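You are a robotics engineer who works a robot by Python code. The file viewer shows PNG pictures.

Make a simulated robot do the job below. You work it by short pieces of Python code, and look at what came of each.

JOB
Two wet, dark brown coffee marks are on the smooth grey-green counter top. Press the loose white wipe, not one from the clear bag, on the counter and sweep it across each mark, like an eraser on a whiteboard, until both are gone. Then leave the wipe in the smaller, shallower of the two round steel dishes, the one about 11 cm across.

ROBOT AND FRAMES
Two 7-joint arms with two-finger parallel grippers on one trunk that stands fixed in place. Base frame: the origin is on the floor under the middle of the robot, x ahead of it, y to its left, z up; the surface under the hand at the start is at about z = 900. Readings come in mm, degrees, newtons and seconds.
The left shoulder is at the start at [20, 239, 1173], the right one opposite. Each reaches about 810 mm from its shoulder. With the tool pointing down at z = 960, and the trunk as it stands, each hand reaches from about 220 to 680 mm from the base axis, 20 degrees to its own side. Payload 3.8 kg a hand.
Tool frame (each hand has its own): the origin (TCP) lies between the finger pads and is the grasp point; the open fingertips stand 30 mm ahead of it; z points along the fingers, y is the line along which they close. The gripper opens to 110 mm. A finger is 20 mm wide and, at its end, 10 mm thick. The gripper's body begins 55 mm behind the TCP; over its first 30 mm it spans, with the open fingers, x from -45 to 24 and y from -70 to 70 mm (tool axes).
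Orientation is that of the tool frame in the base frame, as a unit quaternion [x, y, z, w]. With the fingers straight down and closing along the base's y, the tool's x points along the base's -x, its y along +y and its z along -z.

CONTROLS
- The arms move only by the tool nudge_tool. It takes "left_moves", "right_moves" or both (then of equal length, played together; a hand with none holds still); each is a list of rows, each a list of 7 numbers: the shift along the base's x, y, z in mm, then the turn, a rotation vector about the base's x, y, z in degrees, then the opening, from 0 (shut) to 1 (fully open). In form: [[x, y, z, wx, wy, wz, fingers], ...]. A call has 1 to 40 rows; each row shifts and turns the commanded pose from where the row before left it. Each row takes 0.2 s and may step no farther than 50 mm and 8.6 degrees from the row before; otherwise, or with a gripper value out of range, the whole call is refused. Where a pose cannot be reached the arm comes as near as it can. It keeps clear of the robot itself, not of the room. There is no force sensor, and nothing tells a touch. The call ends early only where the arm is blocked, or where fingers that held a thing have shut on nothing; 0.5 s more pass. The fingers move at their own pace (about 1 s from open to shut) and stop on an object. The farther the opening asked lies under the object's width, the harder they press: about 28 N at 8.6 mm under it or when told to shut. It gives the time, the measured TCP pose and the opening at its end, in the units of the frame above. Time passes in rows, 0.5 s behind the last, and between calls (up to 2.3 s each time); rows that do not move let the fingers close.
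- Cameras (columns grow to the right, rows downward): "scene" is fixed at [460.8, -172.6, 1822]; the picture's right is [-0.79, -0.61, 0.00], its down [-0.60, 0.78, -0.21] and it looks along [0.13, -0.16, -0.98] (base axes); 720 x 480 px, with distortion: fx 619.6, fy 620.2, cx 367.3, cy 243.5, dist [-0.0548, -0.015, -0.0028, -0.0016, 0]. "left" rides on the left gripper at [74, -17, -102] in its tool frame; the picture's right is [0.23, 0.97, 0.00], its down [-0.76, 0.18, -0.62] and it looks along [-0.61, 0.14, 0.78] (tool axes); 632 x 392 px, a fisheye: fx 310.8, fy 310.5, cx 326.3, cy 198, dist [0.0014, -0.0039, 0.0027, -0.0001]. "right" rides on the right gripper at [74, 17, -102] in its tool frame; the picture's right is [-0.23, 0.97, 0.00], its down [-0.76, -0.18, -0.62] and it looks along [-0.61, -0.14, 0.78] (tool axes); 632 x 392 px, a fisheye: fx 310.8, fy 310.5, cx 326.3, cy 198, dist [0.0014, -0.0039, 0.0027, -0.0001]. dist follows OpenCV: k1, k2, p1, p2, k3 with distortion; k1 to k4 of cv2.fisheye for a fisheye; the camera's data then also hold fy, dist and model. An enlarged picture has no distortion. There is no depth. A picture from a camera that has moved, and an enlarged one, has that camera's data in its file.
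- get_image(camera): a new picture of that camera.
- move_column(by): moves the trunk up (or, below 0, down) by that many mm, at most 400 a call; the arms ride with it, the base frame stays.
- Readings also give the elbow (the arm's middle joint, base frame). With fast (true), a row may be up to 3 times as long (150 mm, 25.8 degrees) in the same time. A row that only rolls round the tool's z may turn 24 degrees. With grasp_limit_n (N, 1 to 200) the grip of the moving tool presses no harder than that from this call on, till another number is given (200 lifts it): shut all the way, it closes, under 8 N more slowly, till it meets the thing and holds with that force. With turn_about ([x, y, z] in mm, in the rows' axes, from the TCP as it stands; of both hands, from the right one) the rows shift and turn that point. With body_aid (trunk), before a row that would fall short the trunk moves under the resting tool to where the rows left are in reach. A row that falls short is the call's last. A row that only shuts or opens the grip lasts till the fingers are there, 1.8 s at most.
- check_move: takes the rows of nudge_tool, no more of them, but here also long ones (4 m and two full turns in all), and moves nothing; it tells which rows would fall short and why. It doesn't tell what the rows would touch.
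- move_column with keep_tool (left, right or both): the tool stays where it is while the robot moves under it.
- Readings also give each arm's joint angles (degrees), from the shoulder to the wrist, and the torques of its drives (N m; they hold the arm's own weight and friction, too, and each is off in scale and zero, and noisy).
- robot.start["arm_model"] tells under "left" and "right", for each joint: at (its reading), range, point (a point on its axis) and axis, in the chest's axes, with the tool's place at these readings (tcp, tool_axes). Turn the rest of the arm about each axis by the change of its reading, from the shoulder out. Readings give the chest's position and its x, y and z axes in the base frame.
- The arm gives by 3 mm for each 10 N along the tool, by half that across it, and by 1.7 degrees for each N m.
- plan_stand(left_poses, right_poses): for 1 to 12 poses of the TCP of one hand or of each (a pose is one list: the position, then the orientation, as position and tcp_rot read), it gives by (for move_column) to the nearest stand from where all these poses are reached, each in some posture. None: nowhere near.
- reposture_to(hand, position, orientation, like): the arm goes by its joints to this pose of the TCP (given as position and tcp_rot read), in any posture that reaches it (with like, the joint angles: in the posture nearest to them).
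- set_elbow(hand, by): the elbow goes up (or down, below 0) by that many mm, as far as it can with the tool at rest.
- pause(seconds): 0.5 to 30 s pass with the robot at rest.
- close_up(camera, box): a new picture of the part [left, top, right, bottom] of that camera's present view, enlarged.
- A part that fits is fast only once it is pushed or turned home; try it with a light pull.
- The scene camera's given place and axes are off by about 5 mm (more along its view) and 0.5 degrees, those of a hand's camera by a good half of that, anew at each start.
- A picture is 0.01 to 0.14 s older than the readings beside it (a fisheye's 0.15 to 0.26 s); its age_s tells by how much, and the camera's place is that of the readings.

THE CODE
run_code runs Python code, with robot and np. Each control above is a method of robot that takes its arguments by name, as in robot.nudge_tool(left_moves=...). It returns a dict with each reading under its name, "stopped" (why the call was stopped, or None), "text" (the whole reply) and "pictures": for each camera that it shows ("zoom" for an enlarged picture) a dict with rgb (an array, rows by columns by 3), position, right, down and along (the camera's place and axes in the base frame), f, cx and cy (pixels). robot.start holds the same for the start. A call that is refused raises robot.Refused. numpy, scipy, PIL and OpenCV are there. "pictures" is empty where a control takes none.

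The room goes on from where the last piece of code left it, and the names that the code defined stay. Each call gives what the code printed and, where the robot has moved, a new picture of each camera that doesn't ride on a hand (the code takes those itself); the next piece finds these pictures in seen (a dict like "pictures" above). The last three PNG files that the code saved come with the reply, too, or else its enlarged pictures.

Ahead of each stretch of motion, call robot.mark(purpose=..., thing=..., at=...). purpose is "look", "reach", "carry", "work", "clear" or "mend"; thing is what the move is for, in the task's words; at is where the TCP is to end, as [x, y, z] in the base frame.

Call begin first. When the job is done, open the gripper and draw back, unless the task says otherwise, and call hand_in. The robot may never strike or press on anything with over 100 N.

Request:
begin()

```text
The code runs in /workdir/runs/start0.
time: 0.0
left_position: [416.0, -69.6, 1215.8]
left_tcp_rot: [0.0, 1.0, 0.0, 0.0]
left_opening: 110.1
left_joint angles: [113.8, -2.8, -79.7, 66.1, -71.1, 107.2, -106.1]
left_joint torques: [17.49, 5.08, 6.98, 0.43, 0.04, 0.41, -0.19]
left_elbow: [310.1, 195.1, 1308.3]
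right_position: [402.0, -423.0, 1146.8]
right_tcp_rot: [-0.001, 1.0, 0.001, 0.0]
right_opening: 110.0
right_joint angles: [-19.7, 125.9, 21.7, 97.2, -56.9, 84.2, -161.4]
right_joint torques: [13.15, 13.42, 4.93, -2.41, 0.03, 0.1, -0.09]
right_elbow: [113.8, -492.8, 1350.2]
trunk travel left (down, up): [-270.0, 300.0]
chest position: [0.5, -1.4, 1173.1]
chest axes: [[1.0, 0.0004, 0.0], [-0.0004, 1.0, 0.0], [0.0, 0.0, 1.0]]
at 0 s; pictures: scene
```

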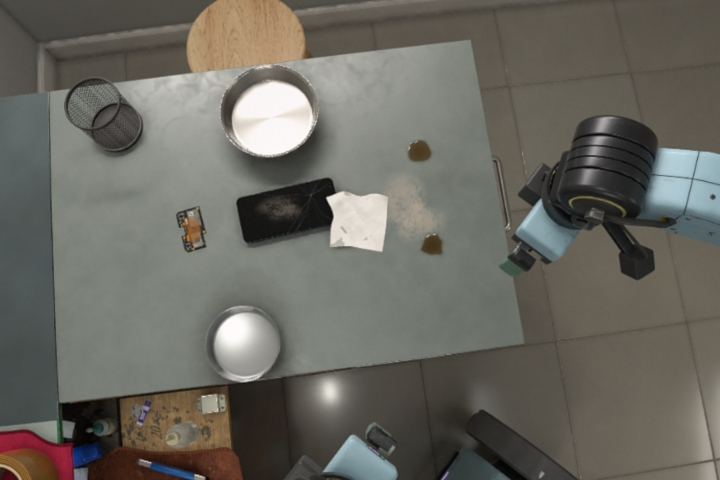

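```python
import json
from PIL import Image
s=robot.start
print(s.keys())
print(s['arm_model'])
p=s['pictures']['scene']
print({k:v for k,v in p.items() if k!='rgb'})
z=robot.close_up(camera='scene',box=[300,120,480,280])
print({k:v for k,v in z['pictures']['zoom'].items() if k!='rgb'}, z['pictures']['zoom']['rgb'].shape)
Image.fromarray(z['pictures']['zoom']['rgb']).save('z0.png')
l=robot.get_image(camera='left'); r=robot.get_image(camera='right')
Image.fromarray(l['pictures']['left']['rgb']).save('l0.png')
Image.fromarray(r['pictures']['right']['rgb']).save('r0.png')
print({k:v for k,v in l['pictures']['left'].items() if k!='rgb'})
print({k:v for k,v in r['pictures']['right'].items() if k!='rgb'})
```

```text
dict_keys(['stopped', 'text', 'time', 'left_position', 'left_tcp_rot', 'left_opening', 'left_joint angles', 'left_joint torques', 'left_elbow', 'right_position', 'right_tcp_rot', 'right_opening', 'right_joint angles', 'right_joint torques', 'right_elbow', 'trunk travel left (down, up)', 'chest position', 'chest axes', 'pictures', 'arm_model'])
{'left': {'at': [113.83, -2.81, -79.73, 66.06, -71.06, 107.15, -106.06], 'range': [[-66.0, 170.0], [-23.0, 147.0], [-147.0, 147.0], [2.0, 144.0], [-164.0, 164.0], [-115.0, 115.0], [-172.0, 172.0]], 'point': [[20.0, 169.8, 0.0], [20.0, 238.8, 0.0], [108.4, 234.1, 39.0], [311.1, 193.9, 134.4], [362.4, 116.9, 171.6], [415.9, -68.9, 231.3], [416.0, -68.9, 176.3]], 'axis': [[0.0, -1.0, 0.0], [-0.4041, 0.0, 0.9147], [-0.9136, 0.0491, -0.4036], [0.3896, -0.178, -0.9036], [-0.2645, 0.9182, -0.295], [0.9609, 0.277, 0.0005], [-0.0005, -0.0001, 1.0]], 'slides': [False, False, False, False, False, False, False], 'tcp': [416.0, -68.9, 41.3], 'tool_axes': [[-1.0, -0.0003, -0.0005], [-0.0003, 1.0, 0.0001], [0.0005, 0.0001, -1.0]]}, 'right':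 {'at': [-19.71, 125.86, 21.68, 97.18, -56.92, 84.22, -161.42], 'range': [[-66.0, 170.0], [-23.0, 147.0], [-147.0, 147.0], [2.0, 144.0], [-164.0, 164.0], [-115.0, 115.0], [-172.0, 172.0]], 'point': [[20.0, -169.8, 0.0], [20.0, -238.8, 0.0], [39.1, -317.2, 53.3], [112.6, -493.7, 176.8], [211.8, -486.6, 183.4], [402.7, -422.6, 163.1], [402.8, -422.6, 108.1]], 'axis': [[0.0, -1.0, 0.0], [-0.9414, 0.0, 0.3373], [0.1976, -0.8105, 0.5514], [-0.0938, 0.5443, 0.8336], [0.9434, 0.3161, -0.1002], [-0.3177, 0.9482, -0.0001], [0.0005, 0.0001, -1.0]], 'slides': [False, False, False, False, False, False, False], 'tcp': [402.8, -422.6, -26.9], 'tool_axes': [[-1.0, 0.0011, -0.0005], [0.0011, 1.0, 0.0001], [0.0005, 0.0001, -1.0]]}}
{'position': array([ 460.8, -172.6, 1822. ]), 'right': array([-0.7923, -0.6101,  0.    ]), 'down': array([-0.597 ,  0.7752, -0.2065]), 'along': array([ 0.126 , -0.1636, -0.9784]), 'f': 619.6, 'cx': 367.3, 'cy': 243.5, 'fy': 620.2, 'dist': array([-0.0548, -0.015 , -0.0028, -0.0016,  0.    ]), 'model': 'radial', 'age_s': 0.096}
{'position': array([ 460.8, -172.6, 1822. ]), 'right': array([-0.7923, -0.6101,  0.    ]), 'down': array([-0.597 ,  0.7752, -0.2065]), 'along': array([ 0.126 , -0.1636, -0.9784]), 'f': 1862.9, 'cx': 291.0, 'cy': 371.9, 'age_s': 0.096} (482, 720, 3)
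{'position': array([ 341.8,  -85.5, 1317.5]), 'right': array([-2.286e-01,  9.735e-01, -7.000e-04]), 'down': array([0.7599, 0.179 , 0.6249]), 'along': array([ 0.6085,  0.1423, -0.7807]), 'f': 310.8, 'cx': 326.3, 'cy': 198.0, 'fy': 310.5, 'dist': array([ 0.0014, -0.0039,  0.0027, -0.0001]), 'model': 'fisheye', 'age_s': 0.187}
{'position': array([ 329.1, -405.1, 1249. ]), 'right': array([ 2.285e-01,  9.736e-01, -9.000e-04]), 'down': array([ 0.7609, -0.178 ,  0.624 ]), 'along': array([ 0.6073, -0.1432, -0.7815]), 'f': 310.8, 'cx': 326.3, 'cy': 198.0, 'fy': 310.5, 'dist': array([ 0.0014, -0.0039,  0.0027, -0.0001]), 'model': 'fisheye', 'age_s': 0.226}
at 0 s; pictures: z0.png, l0.png, r0.png
```

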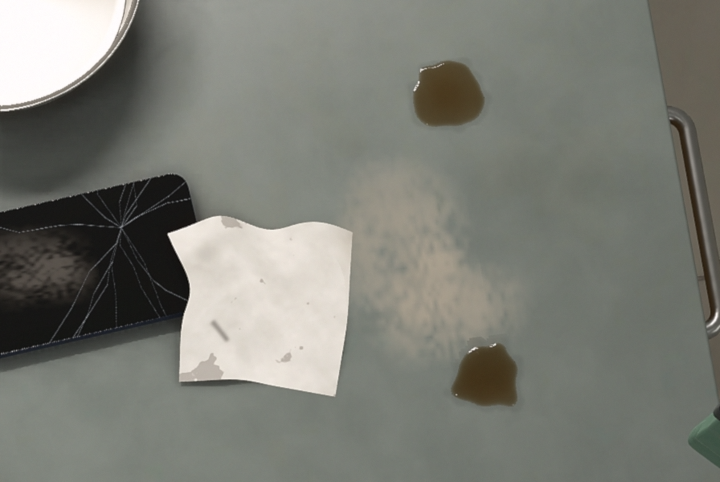

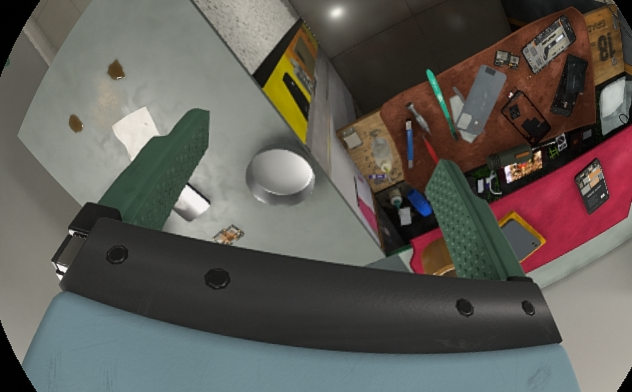

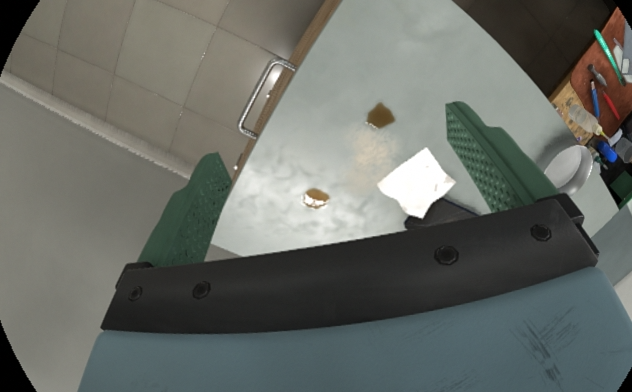

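```python
import cv2
def ray(p,u,v):
    fx=p['f']; fy=p.get('fy',fx)
    K=np.array([[fx,0,p['cx']],[0,fy,p['cy']],[0,0,1.]])
    pt=np.array([[[u,v]]],float)
    m=p.get('model')
    if m=='fisheye': x,y=cv2.fisheye.undistortPoints(pt,K,np.array(p['dist'],float))[0,0]
    elif m=='radial': x,y=cv2.undistortPoints(pt,K,np.array(p['dist'],float))[0,0]
    else: x,y=(u-p['cx'])/fx,(v-p['cy'])/fy
    d=x*np.array(p['right'])+y*np.array(p['down'])+np.array(p['along'])
    return np.array(p['position'],float),d/np.linalg.norm(d)
def onz(p,u,v,z):
    o,d=ray(p,u,v); return o+d*(z-o[2])/d[2]
def proj(p,P):
    q=np.array(P,float)-p['position']
    c=np.array([q@p['right'],q@p['down'],q@p['along']])
    fx=p['f']; fy=p.get('fy',fx)
    K=np.array([[fx,0,p['cx']],[0,fy,p['cy']],[0,0,1.]])
    m=p.get('model')
    if m=='fisheye': return cv2.fisheye.projectPoints(c.reshape(1,1,3),np.zeros(3),np.zeros(3),K,np.array(p['dist'],float))[0].ravel()
    if m=='radial': return cv2.projectPoints(c.reshape(1,1,3),np.zeros(3),np.zeros(3),K,np.array(p['dist'],float))[0].ravel()
    return np.array([c[0]/c[2]*fx+p['cx'],c[1]/c[2]*fy+p['cy']])
def tri(*obs):
    A=np.zeros((3,3));b=np.zeros(3);rs=[]
    for p,u,v in obs:
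        o,d=ray(p,u,v);M=np.eye(3)-np.outer(d,d);A+=M;b+=M@o;rs.append((o,M))
    X=np.linalg.solve(A,b)
    return X.round(1),[round(float(np.linalg.norm(M@(X-o))),1) for o,M in rs]
def zoom(cam,box,name):
    q=robot.close_up(camera=cam,box=box)['pictures']['zoom']
    Image.fromarray(q['rgb']).save(name); return q
S0=p; L0=l['pictures']['left']; R0=r['pictures']['right']
print('markA',tri((S0,419,151),(L0,76,123),(R0,316,198)))
print('markB',tri((S0,432,244),(L0,116,70),(R0,380,116)))
zs=zoom('scene',[315,182,405,258],'zs.png')
zr=zoom('right',[365,135,485,235],'zr.png')
zl=zoom('left',[95,90,185,170],'zl.png')
```

```text
markA (array([ 601.8, -489.8,  899.8]), [5.4, 2.8, 6.8])
markB (array([ 494.9, -381.4,  902.1]), [7.3, 2.0, 7.3])
at 0 s; pictures: zs.png, zr.png, zl.png
```

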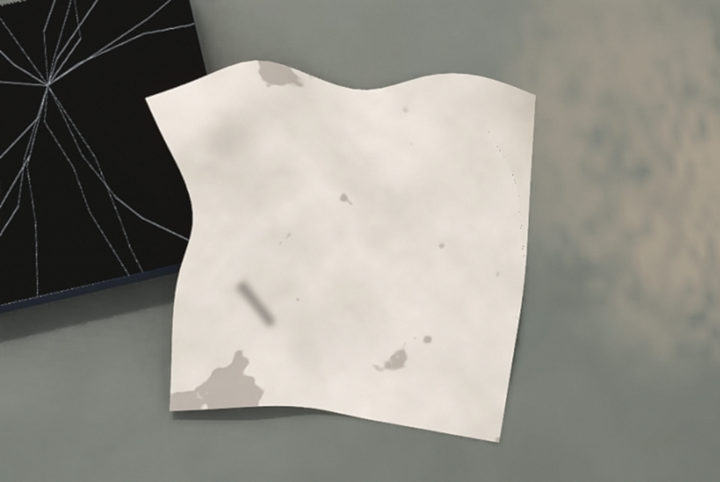

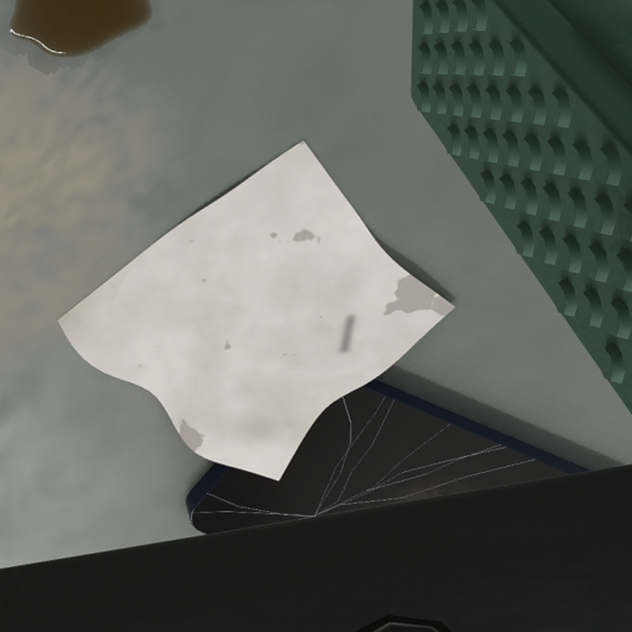

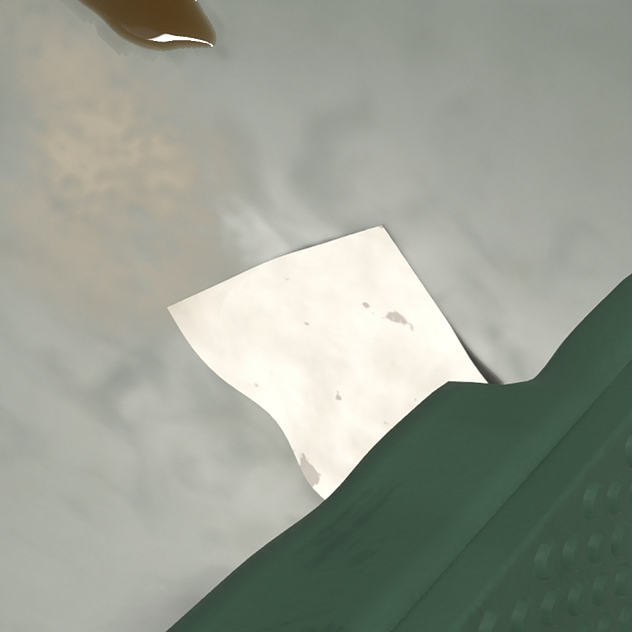

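```python
F={'A':[(zs,146,98),(zr,279,480)],
'B':[(zs,535,95),(zr,58,320),(zl,167,307)],
'C':[(zs,499,442),(zr,304,141),(zl,382,226)],
'D':[(zs,170,410),(zr,454,306)],
's1':[(zs,344,198),(zr,227,345),(zl,338,396)],
's2':[(zs,427,339),(zr,274,235),(zl,366,305)],
's3':[(zs,441,245),(zr,204,280),(zl,306,323)],
's4':[(zs,405,109),(zr,140,366),(zl,256,385)],
's5':[(zs,498,273),(zr,191,240),(zl,287,279)],
'd1':[(zs,241,285),(zr,345,350)],
'd2':[(zs,272,322),(zr,351,317)],
's6':[(zs,289,235),(zr,285,354)],
's7':[(zs,297,299),(zr,322,317)],
}
for k,o in F.items(): print(k,tri(*o), tri(*o[1:]) if len(o)==3 else '')
zd=zoom('scene',[190,295,300,390],'zd.png')
zld=zoom('left',[235,135,325,220],'zld.png')
zrd=zoom('right',[525,130,615,210],'zrd.png')
```

```text
A (array([ 668.3, -338.1,  910.9]), [6.2, 6.2]) 
B (array([ 594.7, -399. ,  904.4]), [5.4, 6.7, 1.9]) (array([ 587.7, -394.5,  911.2]), [2.8, 2.8])
C (array([ 549.2, -325.4,  905.5]), [5.8, 6.5, 1.0]) (array([ 544. , -322.5,  910.5]), [2.7, 2.7])
D (array([ 616.8, -283. ,  903.2]), [6.3, 6.3]) 
s1 (array([ 615.3, -350.2,  905.6]), [5.6, 6.8, 1.7]) (array([ 608.3, -346.6,  911.7]), [3.0, 3.0])
s2 (array([ 578. , -334.8,  905.9]), [5.7, 6.7, 1.3]) (array([ 572. , -331.6,  911.4]), [2.8, 2.8])
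s3 (array([ 589.6, -355.3,  905.4]), [5.6, 6.7, 1.6]) (array([ 583. , -351.7,  911.4]), [2.9, 2.9])
s4 (array([ 617.4, -376.7,  905.3]), [5.4, 6.8, 1.8]) (array([ 610.3, -372.6,  911.7]), [2.9, 2.9])
s5 (array([ 574.6, -358. ,  905.6]), [5.7, 6.7, 1.5]) (array([ 568.4, -354.4,  911.4]), [2.9, 2.9])
d1 (array([ 621.7, -316.3,  908.4]), [6.3, 6.3]) 
d2 (array([ 610.4, -314. ,  907.2]), [6.1, 6.1]) 
s6 (array([ 620.8, -333.4,  906.1]), [6.1, 6.1]) 
s7 (array([ 609.4, -322.2,  906.1]), [6.2, 6.2])
at 0 s; pictures: zd.png, zld.png, zrd.png
```

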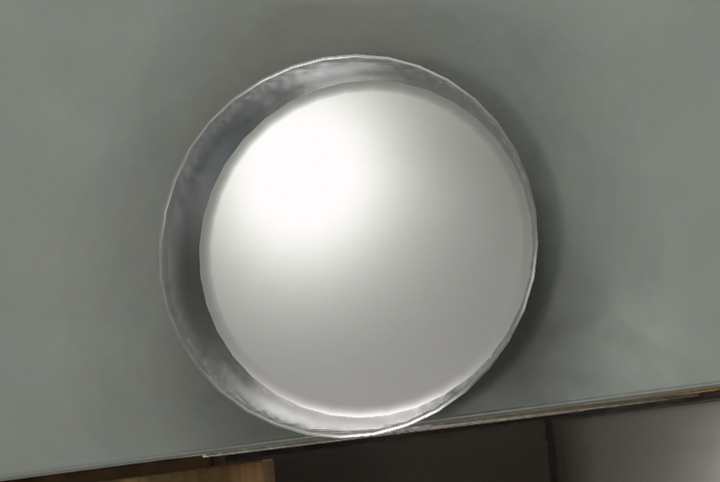

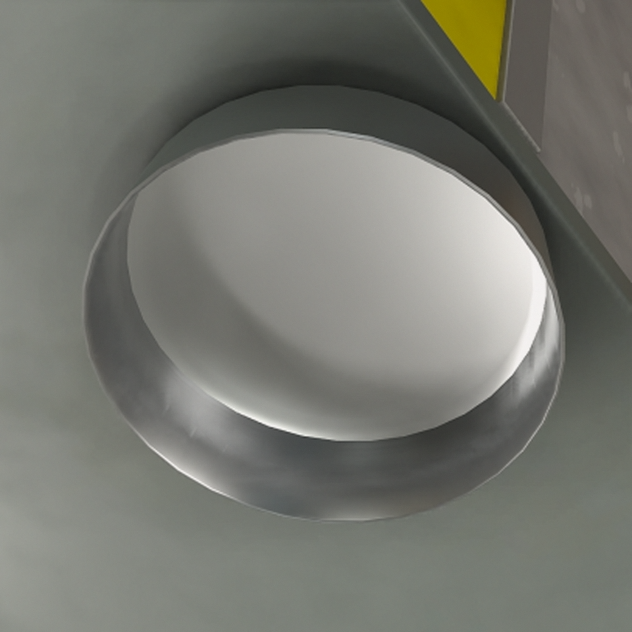

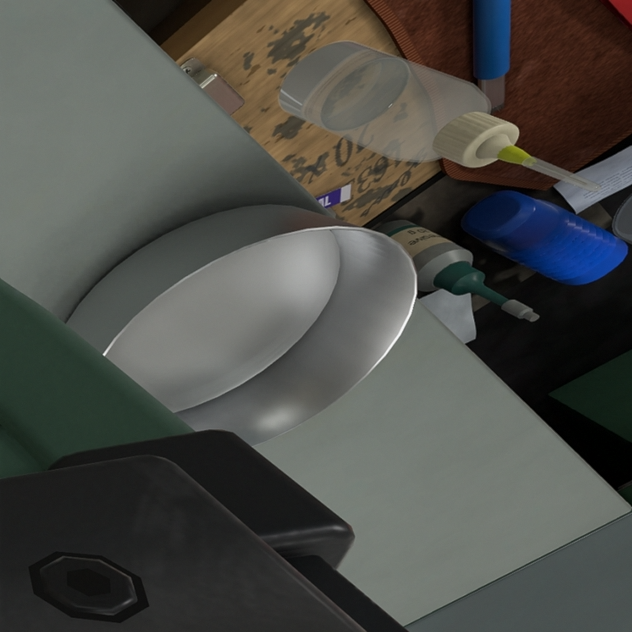

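```python
a1=zoom('scene',[110,380,240,480],'a1.png')
a2=zoom('left',[330,100,450,230],'a2.png')
a3=zoom('right',[545,60,631,170],'a3.png')
```

```text
at 0 s; pictures: a1.png, a2.png, a3.png
```

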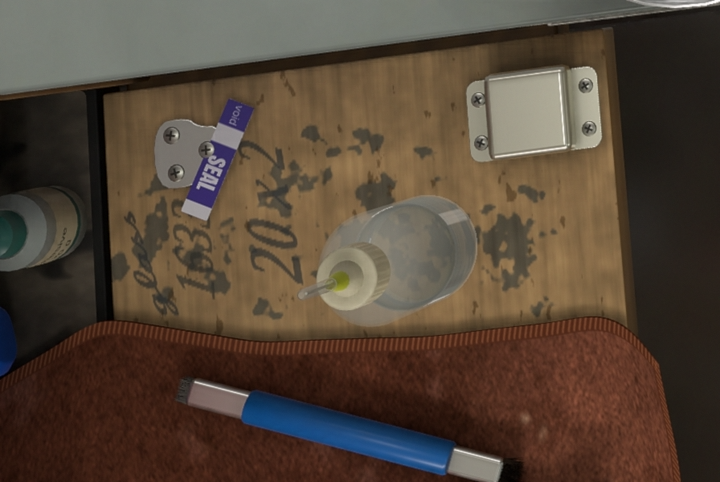

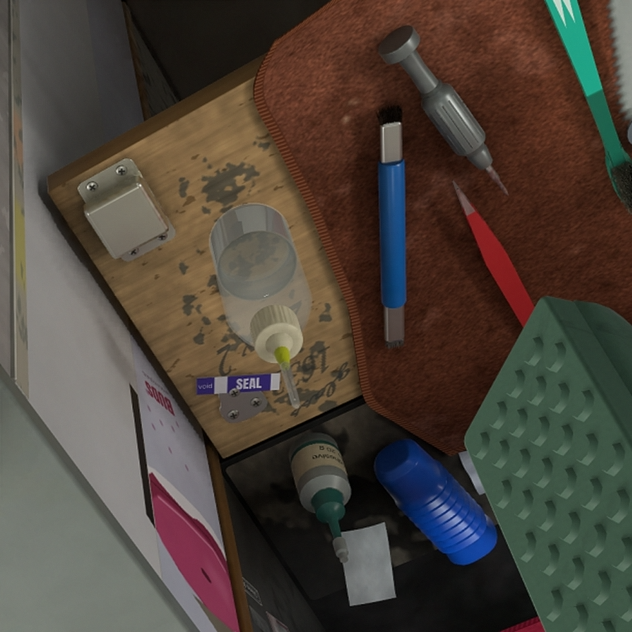

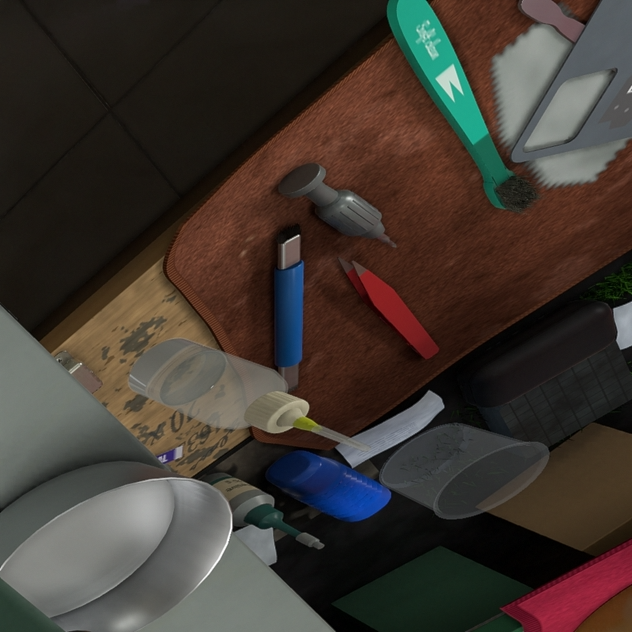

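```python
b1=zoom('scene',[370,25,540,270],'b1.png')
b2=zoom('left',[5,45,140,150],'b2.png')
b3=zoom('right',[225,45,410,220],'b3.png')
```

```text
at 0 s; pictures: b1.png, b2.png, b3.png
```

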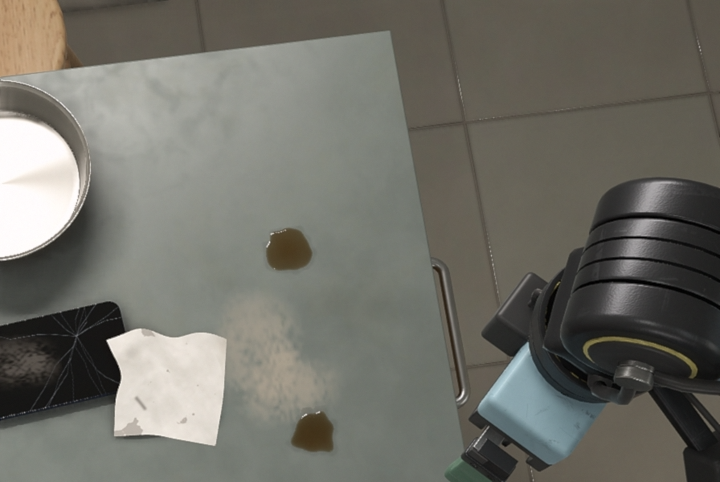

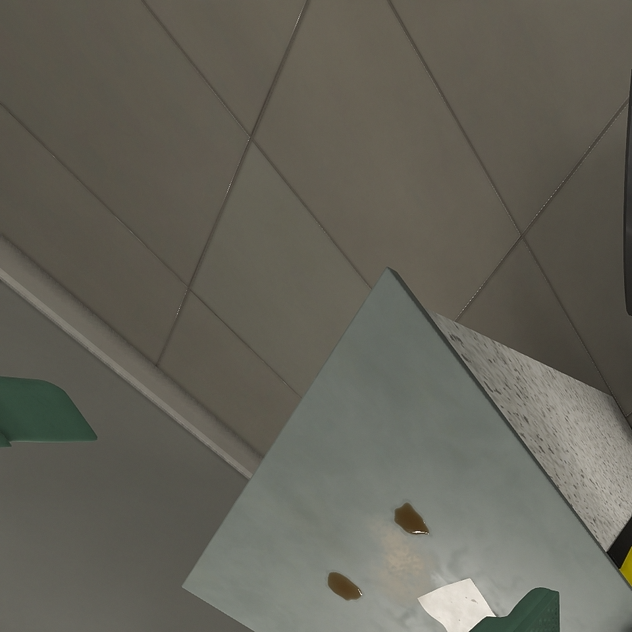

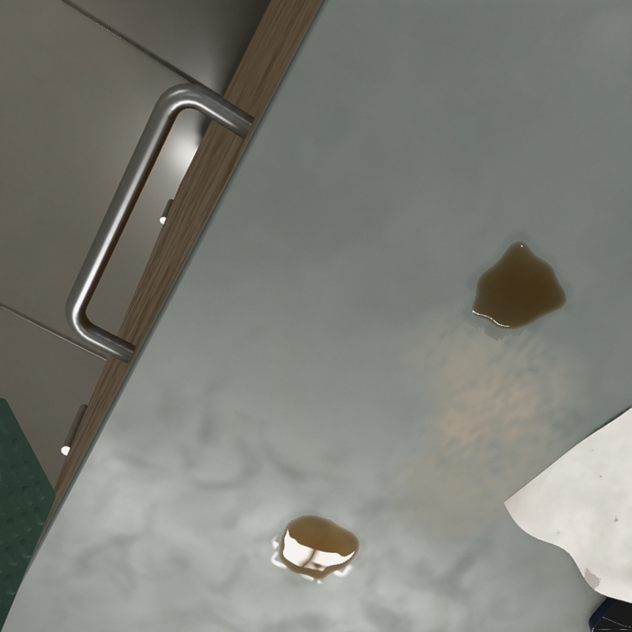

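```python
from scipy.spatial.transform import Rotation as Rot
from scipy.optimize import least_squares
def tag(p,cam,reading=None):
    p['cam']=cam
    if cam!='scene':
        p['Rt']=Rot.from_quat(reading[cam+'_tcp_rot']).as_matrix()
    else: p['Rt']=np.eye(3)
    return p
for q in (S0,zs,zd,a1,b1): tag(q,'scene')
for q in (L0,zl,zld,a2,b2): tag(q,'left',s)
for q in (R0,zr,zrd,a3,b3): tag(q,'right',s)
CAL={'scene':np.zeros(6),'left':np.zeros(6),'right':np.zeros(6)}
def cor(p,cal=None):
    c=(cal or CAL)[p['cam']]; q={k:v for k,v in p.items()}
    Rr=Rot.from_rotvec(p['Rt']@np.radians(c[3:])).as_matrix()
    q['position']=p['position']+p['Rt']@c[:3]
    for k in('right','down','along'): q[k]=Rr@p[k]
    return q
F.update({'k1':[(a1,586,86),(a2,92,186)],'k2':[(a1,589,128),(a2,123,170)],'k3':[(a1,481,143),(a2,163,238)],
'nt':[(a1,301,296),(a2,296,404),(a3,369,449),(zrd,598,189)],'k4':[(a1,171,135),(a2,234,413)],'k5':[(a1,176,173),(a2,256,402)],
'sd':[(a2,507,193),(a3,396,247)],'gl':[(a2,343,561),(a3,323,547)],'c1':[(b1,389,31),(b2,183,586)],'c2':[(S0,523.5,344),(b2,388,267)],
'crack':[(zs,48,84),(zr,316,516)]})
print(onz(b1,466,122,0),onz(b2,251,138,0),onz(b2,523,236,0),onz(b2,189,288,0),onz(b1,709,93,0),onz(b1,502,364,0))
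def bundle(F,fixz={}):
    keys=list(F); X0=np.array([tri(*F[k])[0] for k in keys])
    def res(x):
        cal={'scene':x[:6],'left':x[6:12],'right':x[12:18]}; X=x[18:].reshape(-1,3); r=[]
        for k,P in zip(keys,X):
            for p,u,v in F[k]:
                r+=list((proj(cor(p,cal),P)-[u,v])/1.5)
            if k in fixz: r.append((P[2]-fixz[k])/0.5)
        r+=list(x[:6]/[5,5,8,.5,.5,.5])+list(x[6:12]/[3,3,3,.3,.3,.3])+list(x[12:18]/[3,3,3,.3,.3,.3])
        return np.array(r)
    o=least_squares(res,np.r_[np.zeros(18),X0.ravel()])
    cov=np.linalg.inv(o.jac.T@o.jac); sd=np.sqrt(np.diag(cov))
    x=o.x; print('cost',o.cost,len(o.fun)); print(x[:18].reshape(3,6).round(2))
    for k,P,e in zip(keys,x[18:].reshape(-1,3),sd[18:].reshape(-1,3)): print(k,P.round(1),e.round(1))
    return {'scene':x[:6],'left':x[6:12],'right':x[12:18]},dict(zip(keys,x[18:].reshape(-1,3)))
CAL,PTS=bundle(F)
```

```text
[  647.77440097 -1160.41345758     0.        ] [   69.22668574 -1147.07305976     0.        ] [  68.38900908 -571.64249545    0.        ] [  355.18643128 -1433.85335572     0.        ] [  362.05517097 -1445.11886798     0.        ] [ 370.23826725 -860.12434545    0.        ]
cost 4.512240609154698 132
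[[-1.4  -1.23  0.71  0.46  0.42  0.1 ]
 [ 0.14  0.88  2.7   0.07  0.09 -0.06]
 [-0.64 -0.44 -2.6  -0.01 -0.19  0.11]]
A [ 661.3 -335.2  919.2] [4.4 2.8 5.3]
B [ 590.  -394.8  909.3] [3.9 3.1 5.5]
C [ 545.5 -322.1  909.4] [3.4 2.7 5.2]
D [ 611.5 -280.6  909.9] [3.9 2.6 5.3]
s1 [ 610.5 -346.6  910.2] [4.  2.8 5.4]
s2 [ 573.9 -331.3  910.1] [3.6 2.7 5.3]
s3 [ 585.2 -351.7  909.8] [3.8 2.8 5.3]
s4 [ 612.5 -372.8  910.1] [4.  3.  5.4]
s5 [ 570.4 -354.4  909.9] [3.6 2.8 5.3]
d1 [ 615.8 -313.7  915.9] [4.  2.7 5.3]
d2 [ 604.8 -311.4  914.6] [3.9 2.7 5.3]
s6 [ 614.7 -330.6  914.1] [4.  2.8 5.3]
s7 [ 603.7 -319.5  913.6] [3.9 2.7 5.3]
k1 [626.2  24.3 712.5] [5.  4.6 9.7]
k2 [615.6  36.  710.8] [4.9 4.7 9.8]
k3 [643.4  64.  715.5] [5.2 5.  9.6]
nt [635.8 106.9 851.1] [4.6 5.  6.6]
k4 [738.8 134.5 709.2] [6.3 5.9 9.7]
k5 [727.4 142.7 712. ] [6.2 6.  9.6]
sd [582.6 215.2 716.9] [4.7 7.  9.3]
gl [752.7 184.5 799.7] [6.6 6.6 8.2]
c1 [ 643.7 -687.4  907.4] [4.9 6.4 7.1]
c2 [ 296.8 -339.9  909.2] [2.8 4.2 7.6]
crack [ 682.3 -323.9  917.4] [4.6 2.8 5.4]
at 0 s; pictures: none, as the robot has not moved
```

```python
def contour(p,thr=150,seed=None):
    g=p['rgb'].astype(int); m=((g[...,0]>thr)&(g[...,0]>=g[...,1])).astype(np.uint8)
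    m=cv2.morphologyEx(m,cv2.MORPH_OPEN,np.ones((3,3)))
    n,lab=cv2.connectedComponents(m); m=(lab==lab[seed[1],seed[0]]).astype(np.uint8)
    c=max(cv2.findContours(m,cv2.RETR_EXTERNAL,cv2.CHAIN_APPROX_NONE)[0],key=len)[:,0,:]
    return c
cs=contour(zs,165,(350,250)); cr=contour(zr,150,(250,300))
zsC,zrC=cor(zs),cor(zr)
Ds=np.array([ray(zsC,*c)[1] for c in cs[::25]]); Dr=np.array([ray(zrC,*c)[1] for c in cr])
o1,o2=zsC['position'],zrC['position']
for c,d in zip(cs[::25],Ds):
    n=np.cross(d,Dr); dist=np.abs(n@(o2-o1))/np.linalg.norm(n,axis=1)
    t=np.einsum('ij,ij->i',np.cross(o2-o1,Dr),n)/(n**2).sum(1); P=o1+t[:,None]*d
    ok=(P[:,2]>900)&(P[:,2]<935)
    i=np.argmin(np.where(ok,dist,1e9)); print(c,P[i].round(1),dist[i].round(2))
def topdown(p,x0,x1,y0,y1,z,sc=2,name='td.png',grid=50):
    p=cor(p)
    xs=np.arange(x1,x0,-1/sc); ys=np.arange(y1,y0,-1/sc)
    X,Y=np.meshgrid(xs,ys,indexing='ij'); q=np.stack([X,Y,np.full_like(X,z)],-1)-p['position']
    c=np.stack([q@p['right'],q@p['down'],q@p['along']],-1).reshape(-1,1,3)
    fx=p['f']; fy=p.get('fy',fx); K=np.array([[fx,0,p['cx']],[0,fy,p['cy']],[0,0,1.]]); m=p.get('model')
    if m=='fisheye': uv=cv2.fisheye.distortPoints(c[...,:2]/c[...,2:],K,np.array(p['dist'],float))
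    else:
        n=c[...,:2]/c[...,2:]
        if m=='radial':
            k1,k2,p1,p2,_=p['dist']; x,y=n[...,0],n[...,1]; r2=x*x+y*y; f=1+k1*r2+k2*r2*r2
            n=np.stack([x*f+2*p1*x*y+p2*(r2+2*x*x),y*f+p1*(r2+2*y*y)+2*p2*x*y],-1)
        uv=n*[fx,fy]+[p['cx'],p['cy']]
    uv=uv.reshape(X.shape+(2,)).astype(np.float32)
    im=cv2.remap(p['rgb'],uv[...,0],uv[...,1],cv2.INTER_CUBIC).copy()
    if grid:
        for gx in range(int(np.ceil(x0/grid)*grid),int(x1),grid):
            r_=int((x1-gx)*sc); cv2.line(im,(0,r_),(im.shape[1],r_),(0,0,255),1); cv2.putText(im,str(gx),(2,r_-2),0,.4,(255,255,0))
        for gy in range(int(np.ceil(y0/grid)*grid),int(y1),grid):
            c_=int((y1-gy)*sc); cv2.line(im,(c_,0),(c_,im.shape[0]),(0,0,255),1); cv2.putText(im,str(gy),(c_+2,12),0,.4,(255,255,0))
    if name: Image.fromarray(im).save(name)
    return im
topdown(S0,270,900,-720,0,908,1.4);
```

```text
[253  60] [ 648.1 -359.2  914.1] 0.03
[228  66] [ 651.5 -354.1  915.8] 0.12
[203  77] [ 654.3 -348.   917.2] 0.11
[178  87] [ 657.3 -342.3  918. ] 0.11
[153  95] [ 660.7 -337.   918.3] 0.1
[154 116] [ 657.3 -333.1  918.5] 0.11
[166 141] [ 651.2 -330.1  918.3] 0.08
[178 166] [ 645.2 -327.   918.1] 0.04
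[188 191] [ 639.6 -323.7  918. ] 0.13
[193 216] [ 634.9 -319.7  917.9] 0.09
[189 241] [ 632.  -314.4  917.1] 0.17
[181 266] [ 629.9 -308.6  916.4] 0.11
[176 291] [ 627.2 -303.3  915.7] 0.12
[173 316] [ 624.2 -298.2  914.5] 0.16
[172 341] [ 620.9 -293.5  913.2] 0.2
[171 366] [ 617.6 -288.8  911.9] 0.11
[170 391] [ 614.2 -284.1  910.6] 0.03
[176 409] [ 610.8 -281.8  908.5] 0.0
[201 408] [ 606.1 -285.6  909. ] 0.01
[226 407] [ 601.3 -289.1  910.9] 0.05
[251 405] [ 596.8 -293.   912. ] 0.01
[276 405] [ 593.2 -297.6  904.1] 0.01
[301 406] [ 585.7 -298.4  923.4] 0.0
[326 410] [ 582.6 -303.4  908. ] 0.03
[351 415] [ 577.2 -306.2  907.2] 0.0
[376 420] [ 571.9 -309.   906.4] 0.05
[401 424] [ 566.4 -311.5  908.5] 0.05
[426 429] [ 561.1 -314.4  907.3] 0.0
[451 433] [ 555.8 -317.2  907.3] 0.05
[476 438] [ 551.1 -320.9  900.8] 0.05
[498 438] [ 545.6 -321.9  914.6] 0.08
[503 413] [ 548.9 -328.3  908.9] 0.1
[507 388] [ 551.8 -333.7  909. ] 0.17
[511 363] [ 554.6 -339.   909.5] 0.06
[515 338] [ 557.6 -344.4  909.7] 0.04
[519 313] [ 560.5 -349.8  909.4] 0.15
[523 288] [ 563.5 -355.2  909.5] 0.01
[525 263] [ 566.9 -360.5  908.9] 0.14
[527 238] [ 570.2 -365.6  908.9] 0.19
[528 213] [ 573.7 -370.7  908.9] 0.02
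[529 188] [ 577.3 -375.7  908.9] 0.08
[531 163] [ 580.6 -380.9  908.9] 0.05
[532 138] [ 584.2 -386.   908.9] 0.08
[534 113] [ 587.5 -391.1  909.3] 0.13
[528  92] [ 592.  -394.6  908.4] 0.06
[503  83] [ 595.8 -389.   923.9] 0.02
[478  76] [ 603.5 -389.8  910.9] 0.02
[453  73] [ 608.8 -386.8  910.7] 0.01
[428  76] [ 613.1 -382.6  910.4] 0.08
[403  82] [ 617.  -377.8  910.1] 0.0
[378  88] [ 616.5 -367.6  934.7] 0.01
[353  89] [ 624.8 -368.3  913.5] 0.12
[328  82] [ 631.4 -367.   909.2] 0.02
[303  72] [ 637.5 -365.   910.6] 0.06
[278  64] [ 644.1 -363.5  907.3] 0.01
at 0 s; pictures: td.png
```

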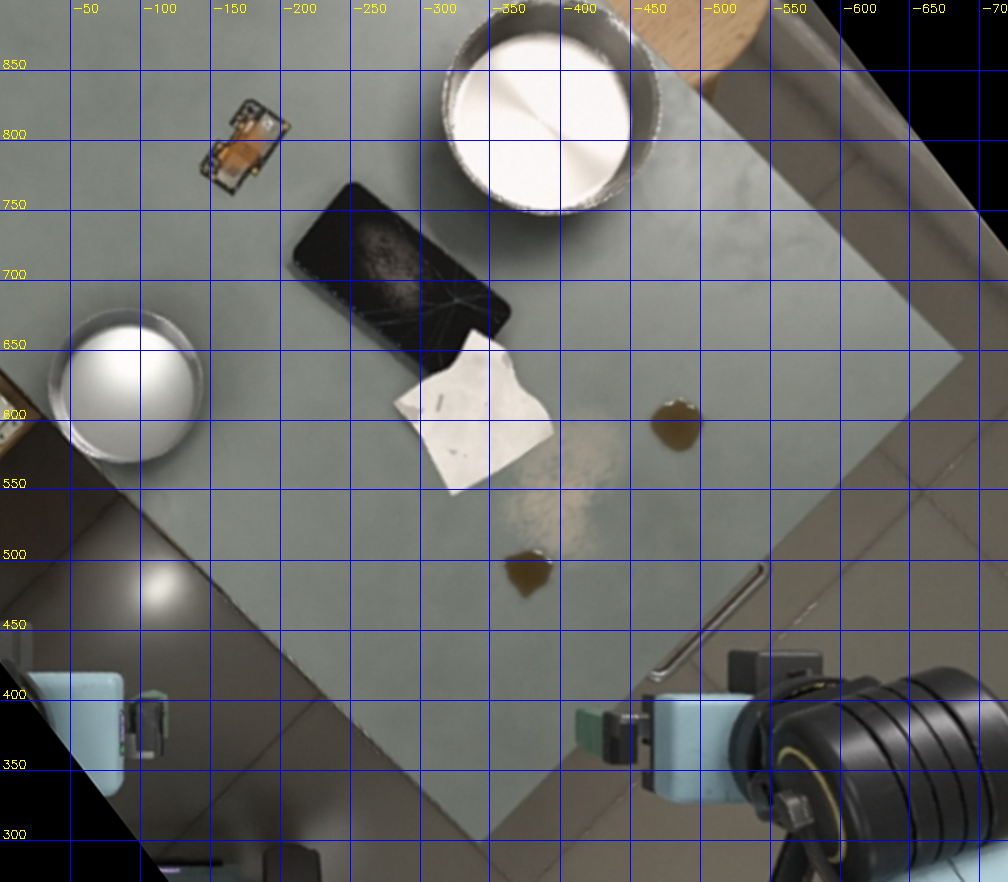

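```python
# dish rim fit
rim={'zd':[(160,255),(170,190),(210,120),(280,69),(355,55),(430,70),(500,130),(537,235),(520,320),(470,392),(355,437),(260,415),(190,350)],
'zld':[(85,320),(100,235),(150,175),(230,138),(300,129),(380,140),(470,182),(540,255),(565,340),(540,430),(450,498),(340,520),(220,490),(130,420)]}
def rres(x):
    r=[]
    for nm,q in(('zd',zd),('zld',zld)):
        for u,v in rim[nm]:
            P=onz(cor(q),u,v,x[2]); r.append(np.hypot(P[0]-x[0],P[1]-x[1])-x[3])
    return r
o=least_squares(rres,[620,-92,930,55]); print('rim',o.x.round(1),np.abs(o.fun).max())
RD=Rot.from_quat([0,1,0,0])
def ori(yaw,lean=0): return Rot.from_euler('z',yaw,degrees=True)*Rot.from_euler('y',-lean,degrees=True)*RD
def longrows(p0,R0_,wps):
    rows=[];p=np.array(p0,float);R=R0_
    for P,Rn,g in wps:
        rows.append([*(np.array(P)-p),*np.degrees((Rn*R.inv()).as_rotvec()),g]);p=np.array(P,float);R=Rn
    return [[float(v) for v in r] for r in rows]
def tcp(tip,R): return np.array(tip,float)-30*R.apply([0,0,1])
print(ori(0,13).apply([0,0,1]))
cp=np.array(s['right_position']);cR=Rot.from_quat(s['right_tcp_rot'])
W=[((597,-340,960),ori(31.5),.35),((597,-340,908),ori(31.5),.35),((597,-340,925),ori(31.5),0),((520,-385,908),ori(-16),0),((460,-370,908),ori(-16),0),
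((565,-470,908),ori(-23,14),0),((627,-496,908),ori(-23,14),0),((600,-400,990),ori(-15,12),0),((620,-92,990),ori(14,10),0),((620,-92,915),ori(14,10),0)]
c=robot.check_move(right_moves=longrows(cp,cR,[(tcp(t,R),R,g) for t,R,g in W])); print(c['text'])
f1=zoom('right',[120,130,260,280],'f1.png');f2=zoom('right',[430,85,570,225],'f2.png')
```

```text
rim [619.3 -91.7 934.3  53.2] 1.2655885793589619
[ 0.22495105  0.         -0.97437006]
right hand would fall short: row 1, 2, 3, 4, 7, 8, 9, 10 (row 1: joint 1, 7 at its end (1 is at the shoulder); short by 117.0 mm and 14.0 degrees; another posture of the arm reaches the last pose; with body_aid the robot looks for a place from which the rows are in reach)
at 0 s; pictures: scene, f1.png, f2.png
```

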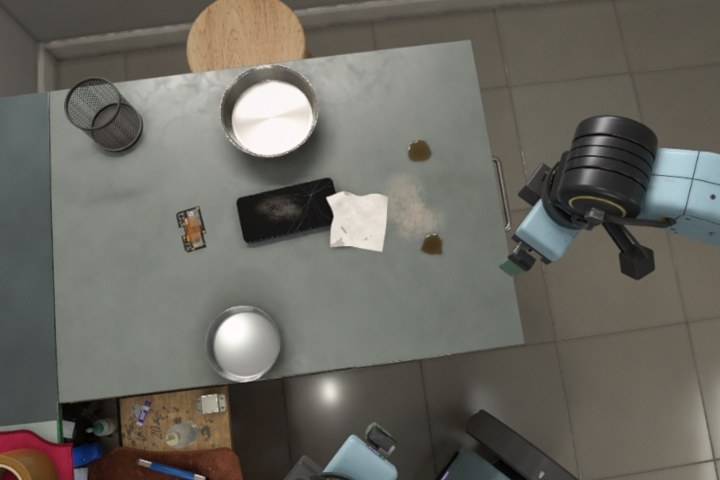

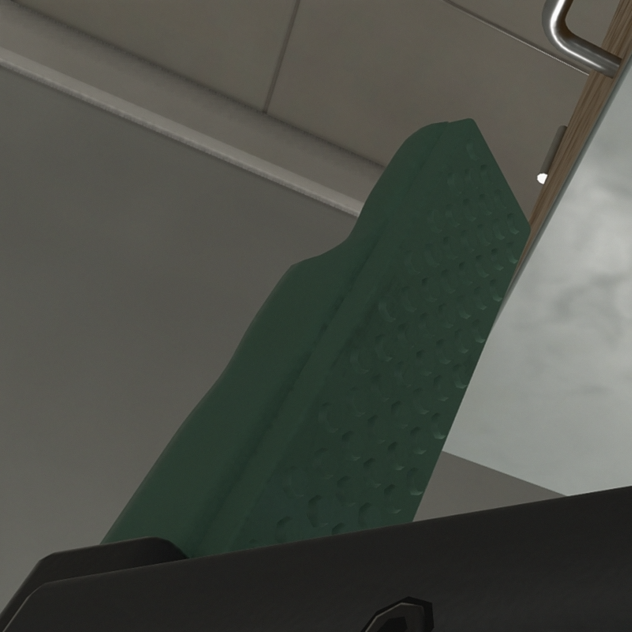

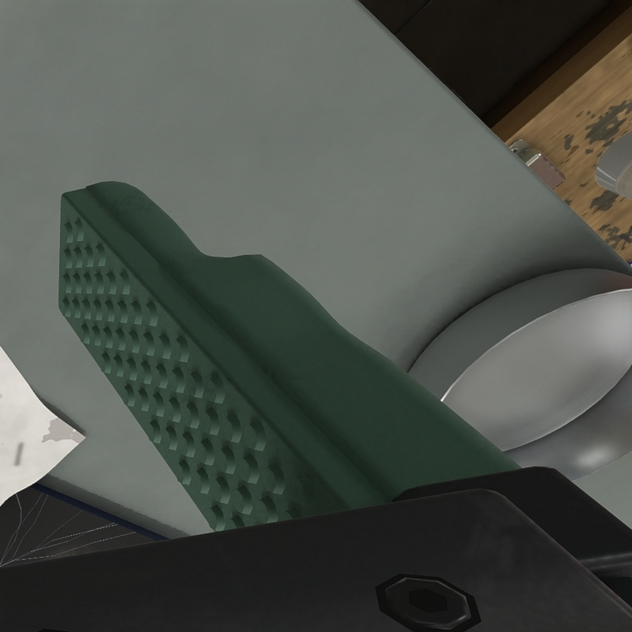

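```python
AM=s['arm_model']['right']; CH=np.array(s['chest position'])
def fk(q,chest=CH,AM=AM):
    R=np.eye(3);t=np.zeros(3);pts=[];axs=[]
    for i in range(7):
        a=np.array(AM['axis'][i]);a=a/np.linalg.norm(a);P=np.array(AM['point'][i])
        pts.append(R@P+t+chest);axs.append(R@a)
        Ri=Rot.from_rotvec(a*np.radians(q[i]-AM['at'][i])).as_matrix()
        t=t+R@(P-Ri@P);R=R@Ri
    return R@np.array(AM['tcp'])+t+chest,Rot.from_matrix(R@np.array(AM['tool_axes']).T),np.array(pts),np.array(axs)
RG=np.array(AM['range'])
def ik(P,R,q0,chest=CH,w=0.02):
    def r(q):
        p_,R_,_,_=fk(q,chest); return np.r_[p_-P,200*(R_*R.inv()).as_rotvec(),w*(q-q0)]
    o=least_squares(r,np.clip(q0,RG[:,0]+1,RG[:,1]-1),bounds=(RG[:,0],RG[:,1])); return o.x,np.linalg.norm(o.fun[:6])
W=[((597,-340,975),ori(-148.5),.35),((597,-340,908),ori(-148.5),.35),((520,-385,908),ori(-190),0),((460,-370,908),ori(-190),0),
((565,-470,908),ori(-203,13),0),((627,-496,908),ori(-203,13),0),((620,-492,908),ori(-203,8),0),((600,-400,990),ori(-190,10),0),((620,-92,990),ori(-166,8),0),((620,-92,915),ori(-166,8),0)]
for q0 in ([95,30,-90,45,-80,85,-20],[95,30,-120,45,-50,85,-20],[75,20,-40,45,50,-90,150],[95,30,90,45,80,85,-20]):
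    q=np.array(q0,float);print()
    for t_,R,g in W:
        q,e=ik(tcp(t_,R),R,q); print(t_,q.round(0),round(e,1),fk(q)[2][3].round(0))
print(robot.plan_stand(right_poses=[[*map(float,tcp(t_,R)),*map(float,R.as_quat())] for t_,R,g in W])['text'])
```

```text
(597, -340, 975) [ 95.  34. -96.  51. -85.  90. -15.] 0.0 [ 303. -397. 1193.]
(597, -340, 908) [ 88.  34. -97.  50. -86.  83. -15.] 0.0 [ 305. -395. 1161.]
(520, -385, 908) [ 90.  53. -98.  77. -88.  82.  34.] 0.0 [ 239. -479. 1169.]
(460, -370, 908) [ 91.  62. -99.  96. -91.  82.  44.] 0.0 [ 199. -510. 1171.]
(565, -470, 908) [ 86.  28. -94.  11. -84.  95.   6.] 14.3 [ 318. -366. 1148.]
(627, -496, 908) [ 86.  28. -92.  11. -87.  86.   6.] 62.9 [ 318. -366. 1151.]
(620, -492, 908) [ 86.  28. -91.  11. -87.  85.   6.] 43.2 [ 318. -365. 1151.]
(600, -400, 990) [ 94.  20. -93.  11. -88. 101.   1.] 12.6 [ 333. -324. 1191.]
(620, -92, 990) [ 93.  -9. -90.  11. -89.  97.   6.] 19.1 [ 334. -163. 1191.]
(620, -92, 915) [ 86.  -9. -91.  11. -90.  91.   6.] 19.2 [ 334. -163. 1153.]

(597, -340, 975) [ 106.   31. -125.   51.  -62.   79.  -18.] 0.0 [ 304. -383. 1237.]
(597, -340, 908) [  99.   30. -125.   50.  -63.   73.  -18.] 0.0 [ 310. -381. 1204.]
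(520, -385, 908) [ 111.   46. -135.   77.  -67.   66.   31.] 0.0 [ 252. -456. 1240.]
(460, -370, 908) [ 118.   53. -139.   96.  -74.   64.   41.] 0.0 [ 214. -487. 1253.]
(565, -470, 908) [  88.   27. -123.   11.  -56.   93.    5.] 14.3 [ 318. -366. 1148.]
(627, -496, 908) [  89.   27. -120.   11.  -60.   84.    5.] 62.9 [ 318. -366. 1151.]
(620, -492, 908) [  88.   27. -120.   11.  -60.   83.    5.] 43.2 [ 318. -365. 1151.]
(600, -400, 990) [  96.   20. -120.   11.  -62.   98.   -0.] 12.6 [ 333. -324. 1191.]
(620, -92, 990) [  96.   -9. -116.   11.  -63.   95.    5.] 19.1 [ 334. -163. 1191.]
(620, -92, 915) [  89.   -9. -116.   11.  -64.   88.    5.] 19.2 [ 334. -163. 1153.]

(597, -340, 975) [  74.   27.  -41.   51.   51. -110.  159.] 0.0 [ 311. -369. 1112.]
(597, -340, 908) [  68.   27.  -42.   50.   50. -103.  158.] 0.0 [ 303. -368. 1081.]
(520, -385, 908) [  58.   -9.   44.   77.  -46. -115.  146.] 0.0 [ 304. -208. 1021.]
(460, -370, 908) [  56.  -20.   51.   96.  -58. -115.  133.] 0.0 [ 290. -151. 1017.]
(565, -470, 908) [ 85.  16.  88.  15. -87. -96. 172.] 14.7 [ 322. -356. 1147.]
(627, -496, 908) [ 86.  16.  92.  14. -90. -87. 172.] 63.2 [ 320. -360. 1151.]
(620, -492, 908) [ 86.  16.  92.  14. -90. -85. 172.] 43.6 [ 321. -358. 1151.]
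(600, -400, 990) [  93.   10.   91.   11.  -94. -100.  169.] 12.7 [ 333. -324. 1191.]
(620, -92, 990) [ 93. -21.  90.  14. -90. -97. 172.] 19.5 [ 332. -154. 1191.]
(620, -92, 915) [ 86. -21.  89.  14. -90. -91. 172.] 19.6 [ 332. -154. 1153.]

(597, -340, 975) [ 96. -14.  98.  51.  82.  88. -68.] 0.0 [ 339. -189. 1200.]
(597, -340, 908) [ 90. -14. 100.  50.  84.  82. -67.] 0.0 [ 340. -191. 1166.]
(520, -385, 908) [ 91. -20. 100.  77.  87.  81. -47.] 0.0 [ 333. -156. 1174.]
(460, -370, 908) [108. -23. 122.  96.  75.  64. -55.] 0.0 [ 318. -137. 1250.]
(565, -470, 908) [ 88.  18. 115.  11.  66.  93.  -5.] 14.3 [ 318. -366. 1148.]
(627, -496, 908) [ 88.  18. 112.  11.  69.  85.  -5.] 62.9 [ 318. -366. 1151.]
(620, -492, 908) [ 88.  18. 112.  11.  70.  83.  -5.] 43.2 [ 318. -365. 1151.]
(600, -400, 990) [ 95.  10. 111.  11.  66.  98. -11.] 12.6 [ 333. -324. 1191.]
(620, -92, 990) [ 95. -19. 113.  11.  67.  95.  -5.] 19.1 [ 334. -163. 1191.]
(620, -92, 915) [ 89. -19. 113.  11.  66.  88.  -5.] 19.3 [ 334. -163. 1153.]
by: None
at 0 s; pictures: scene
```

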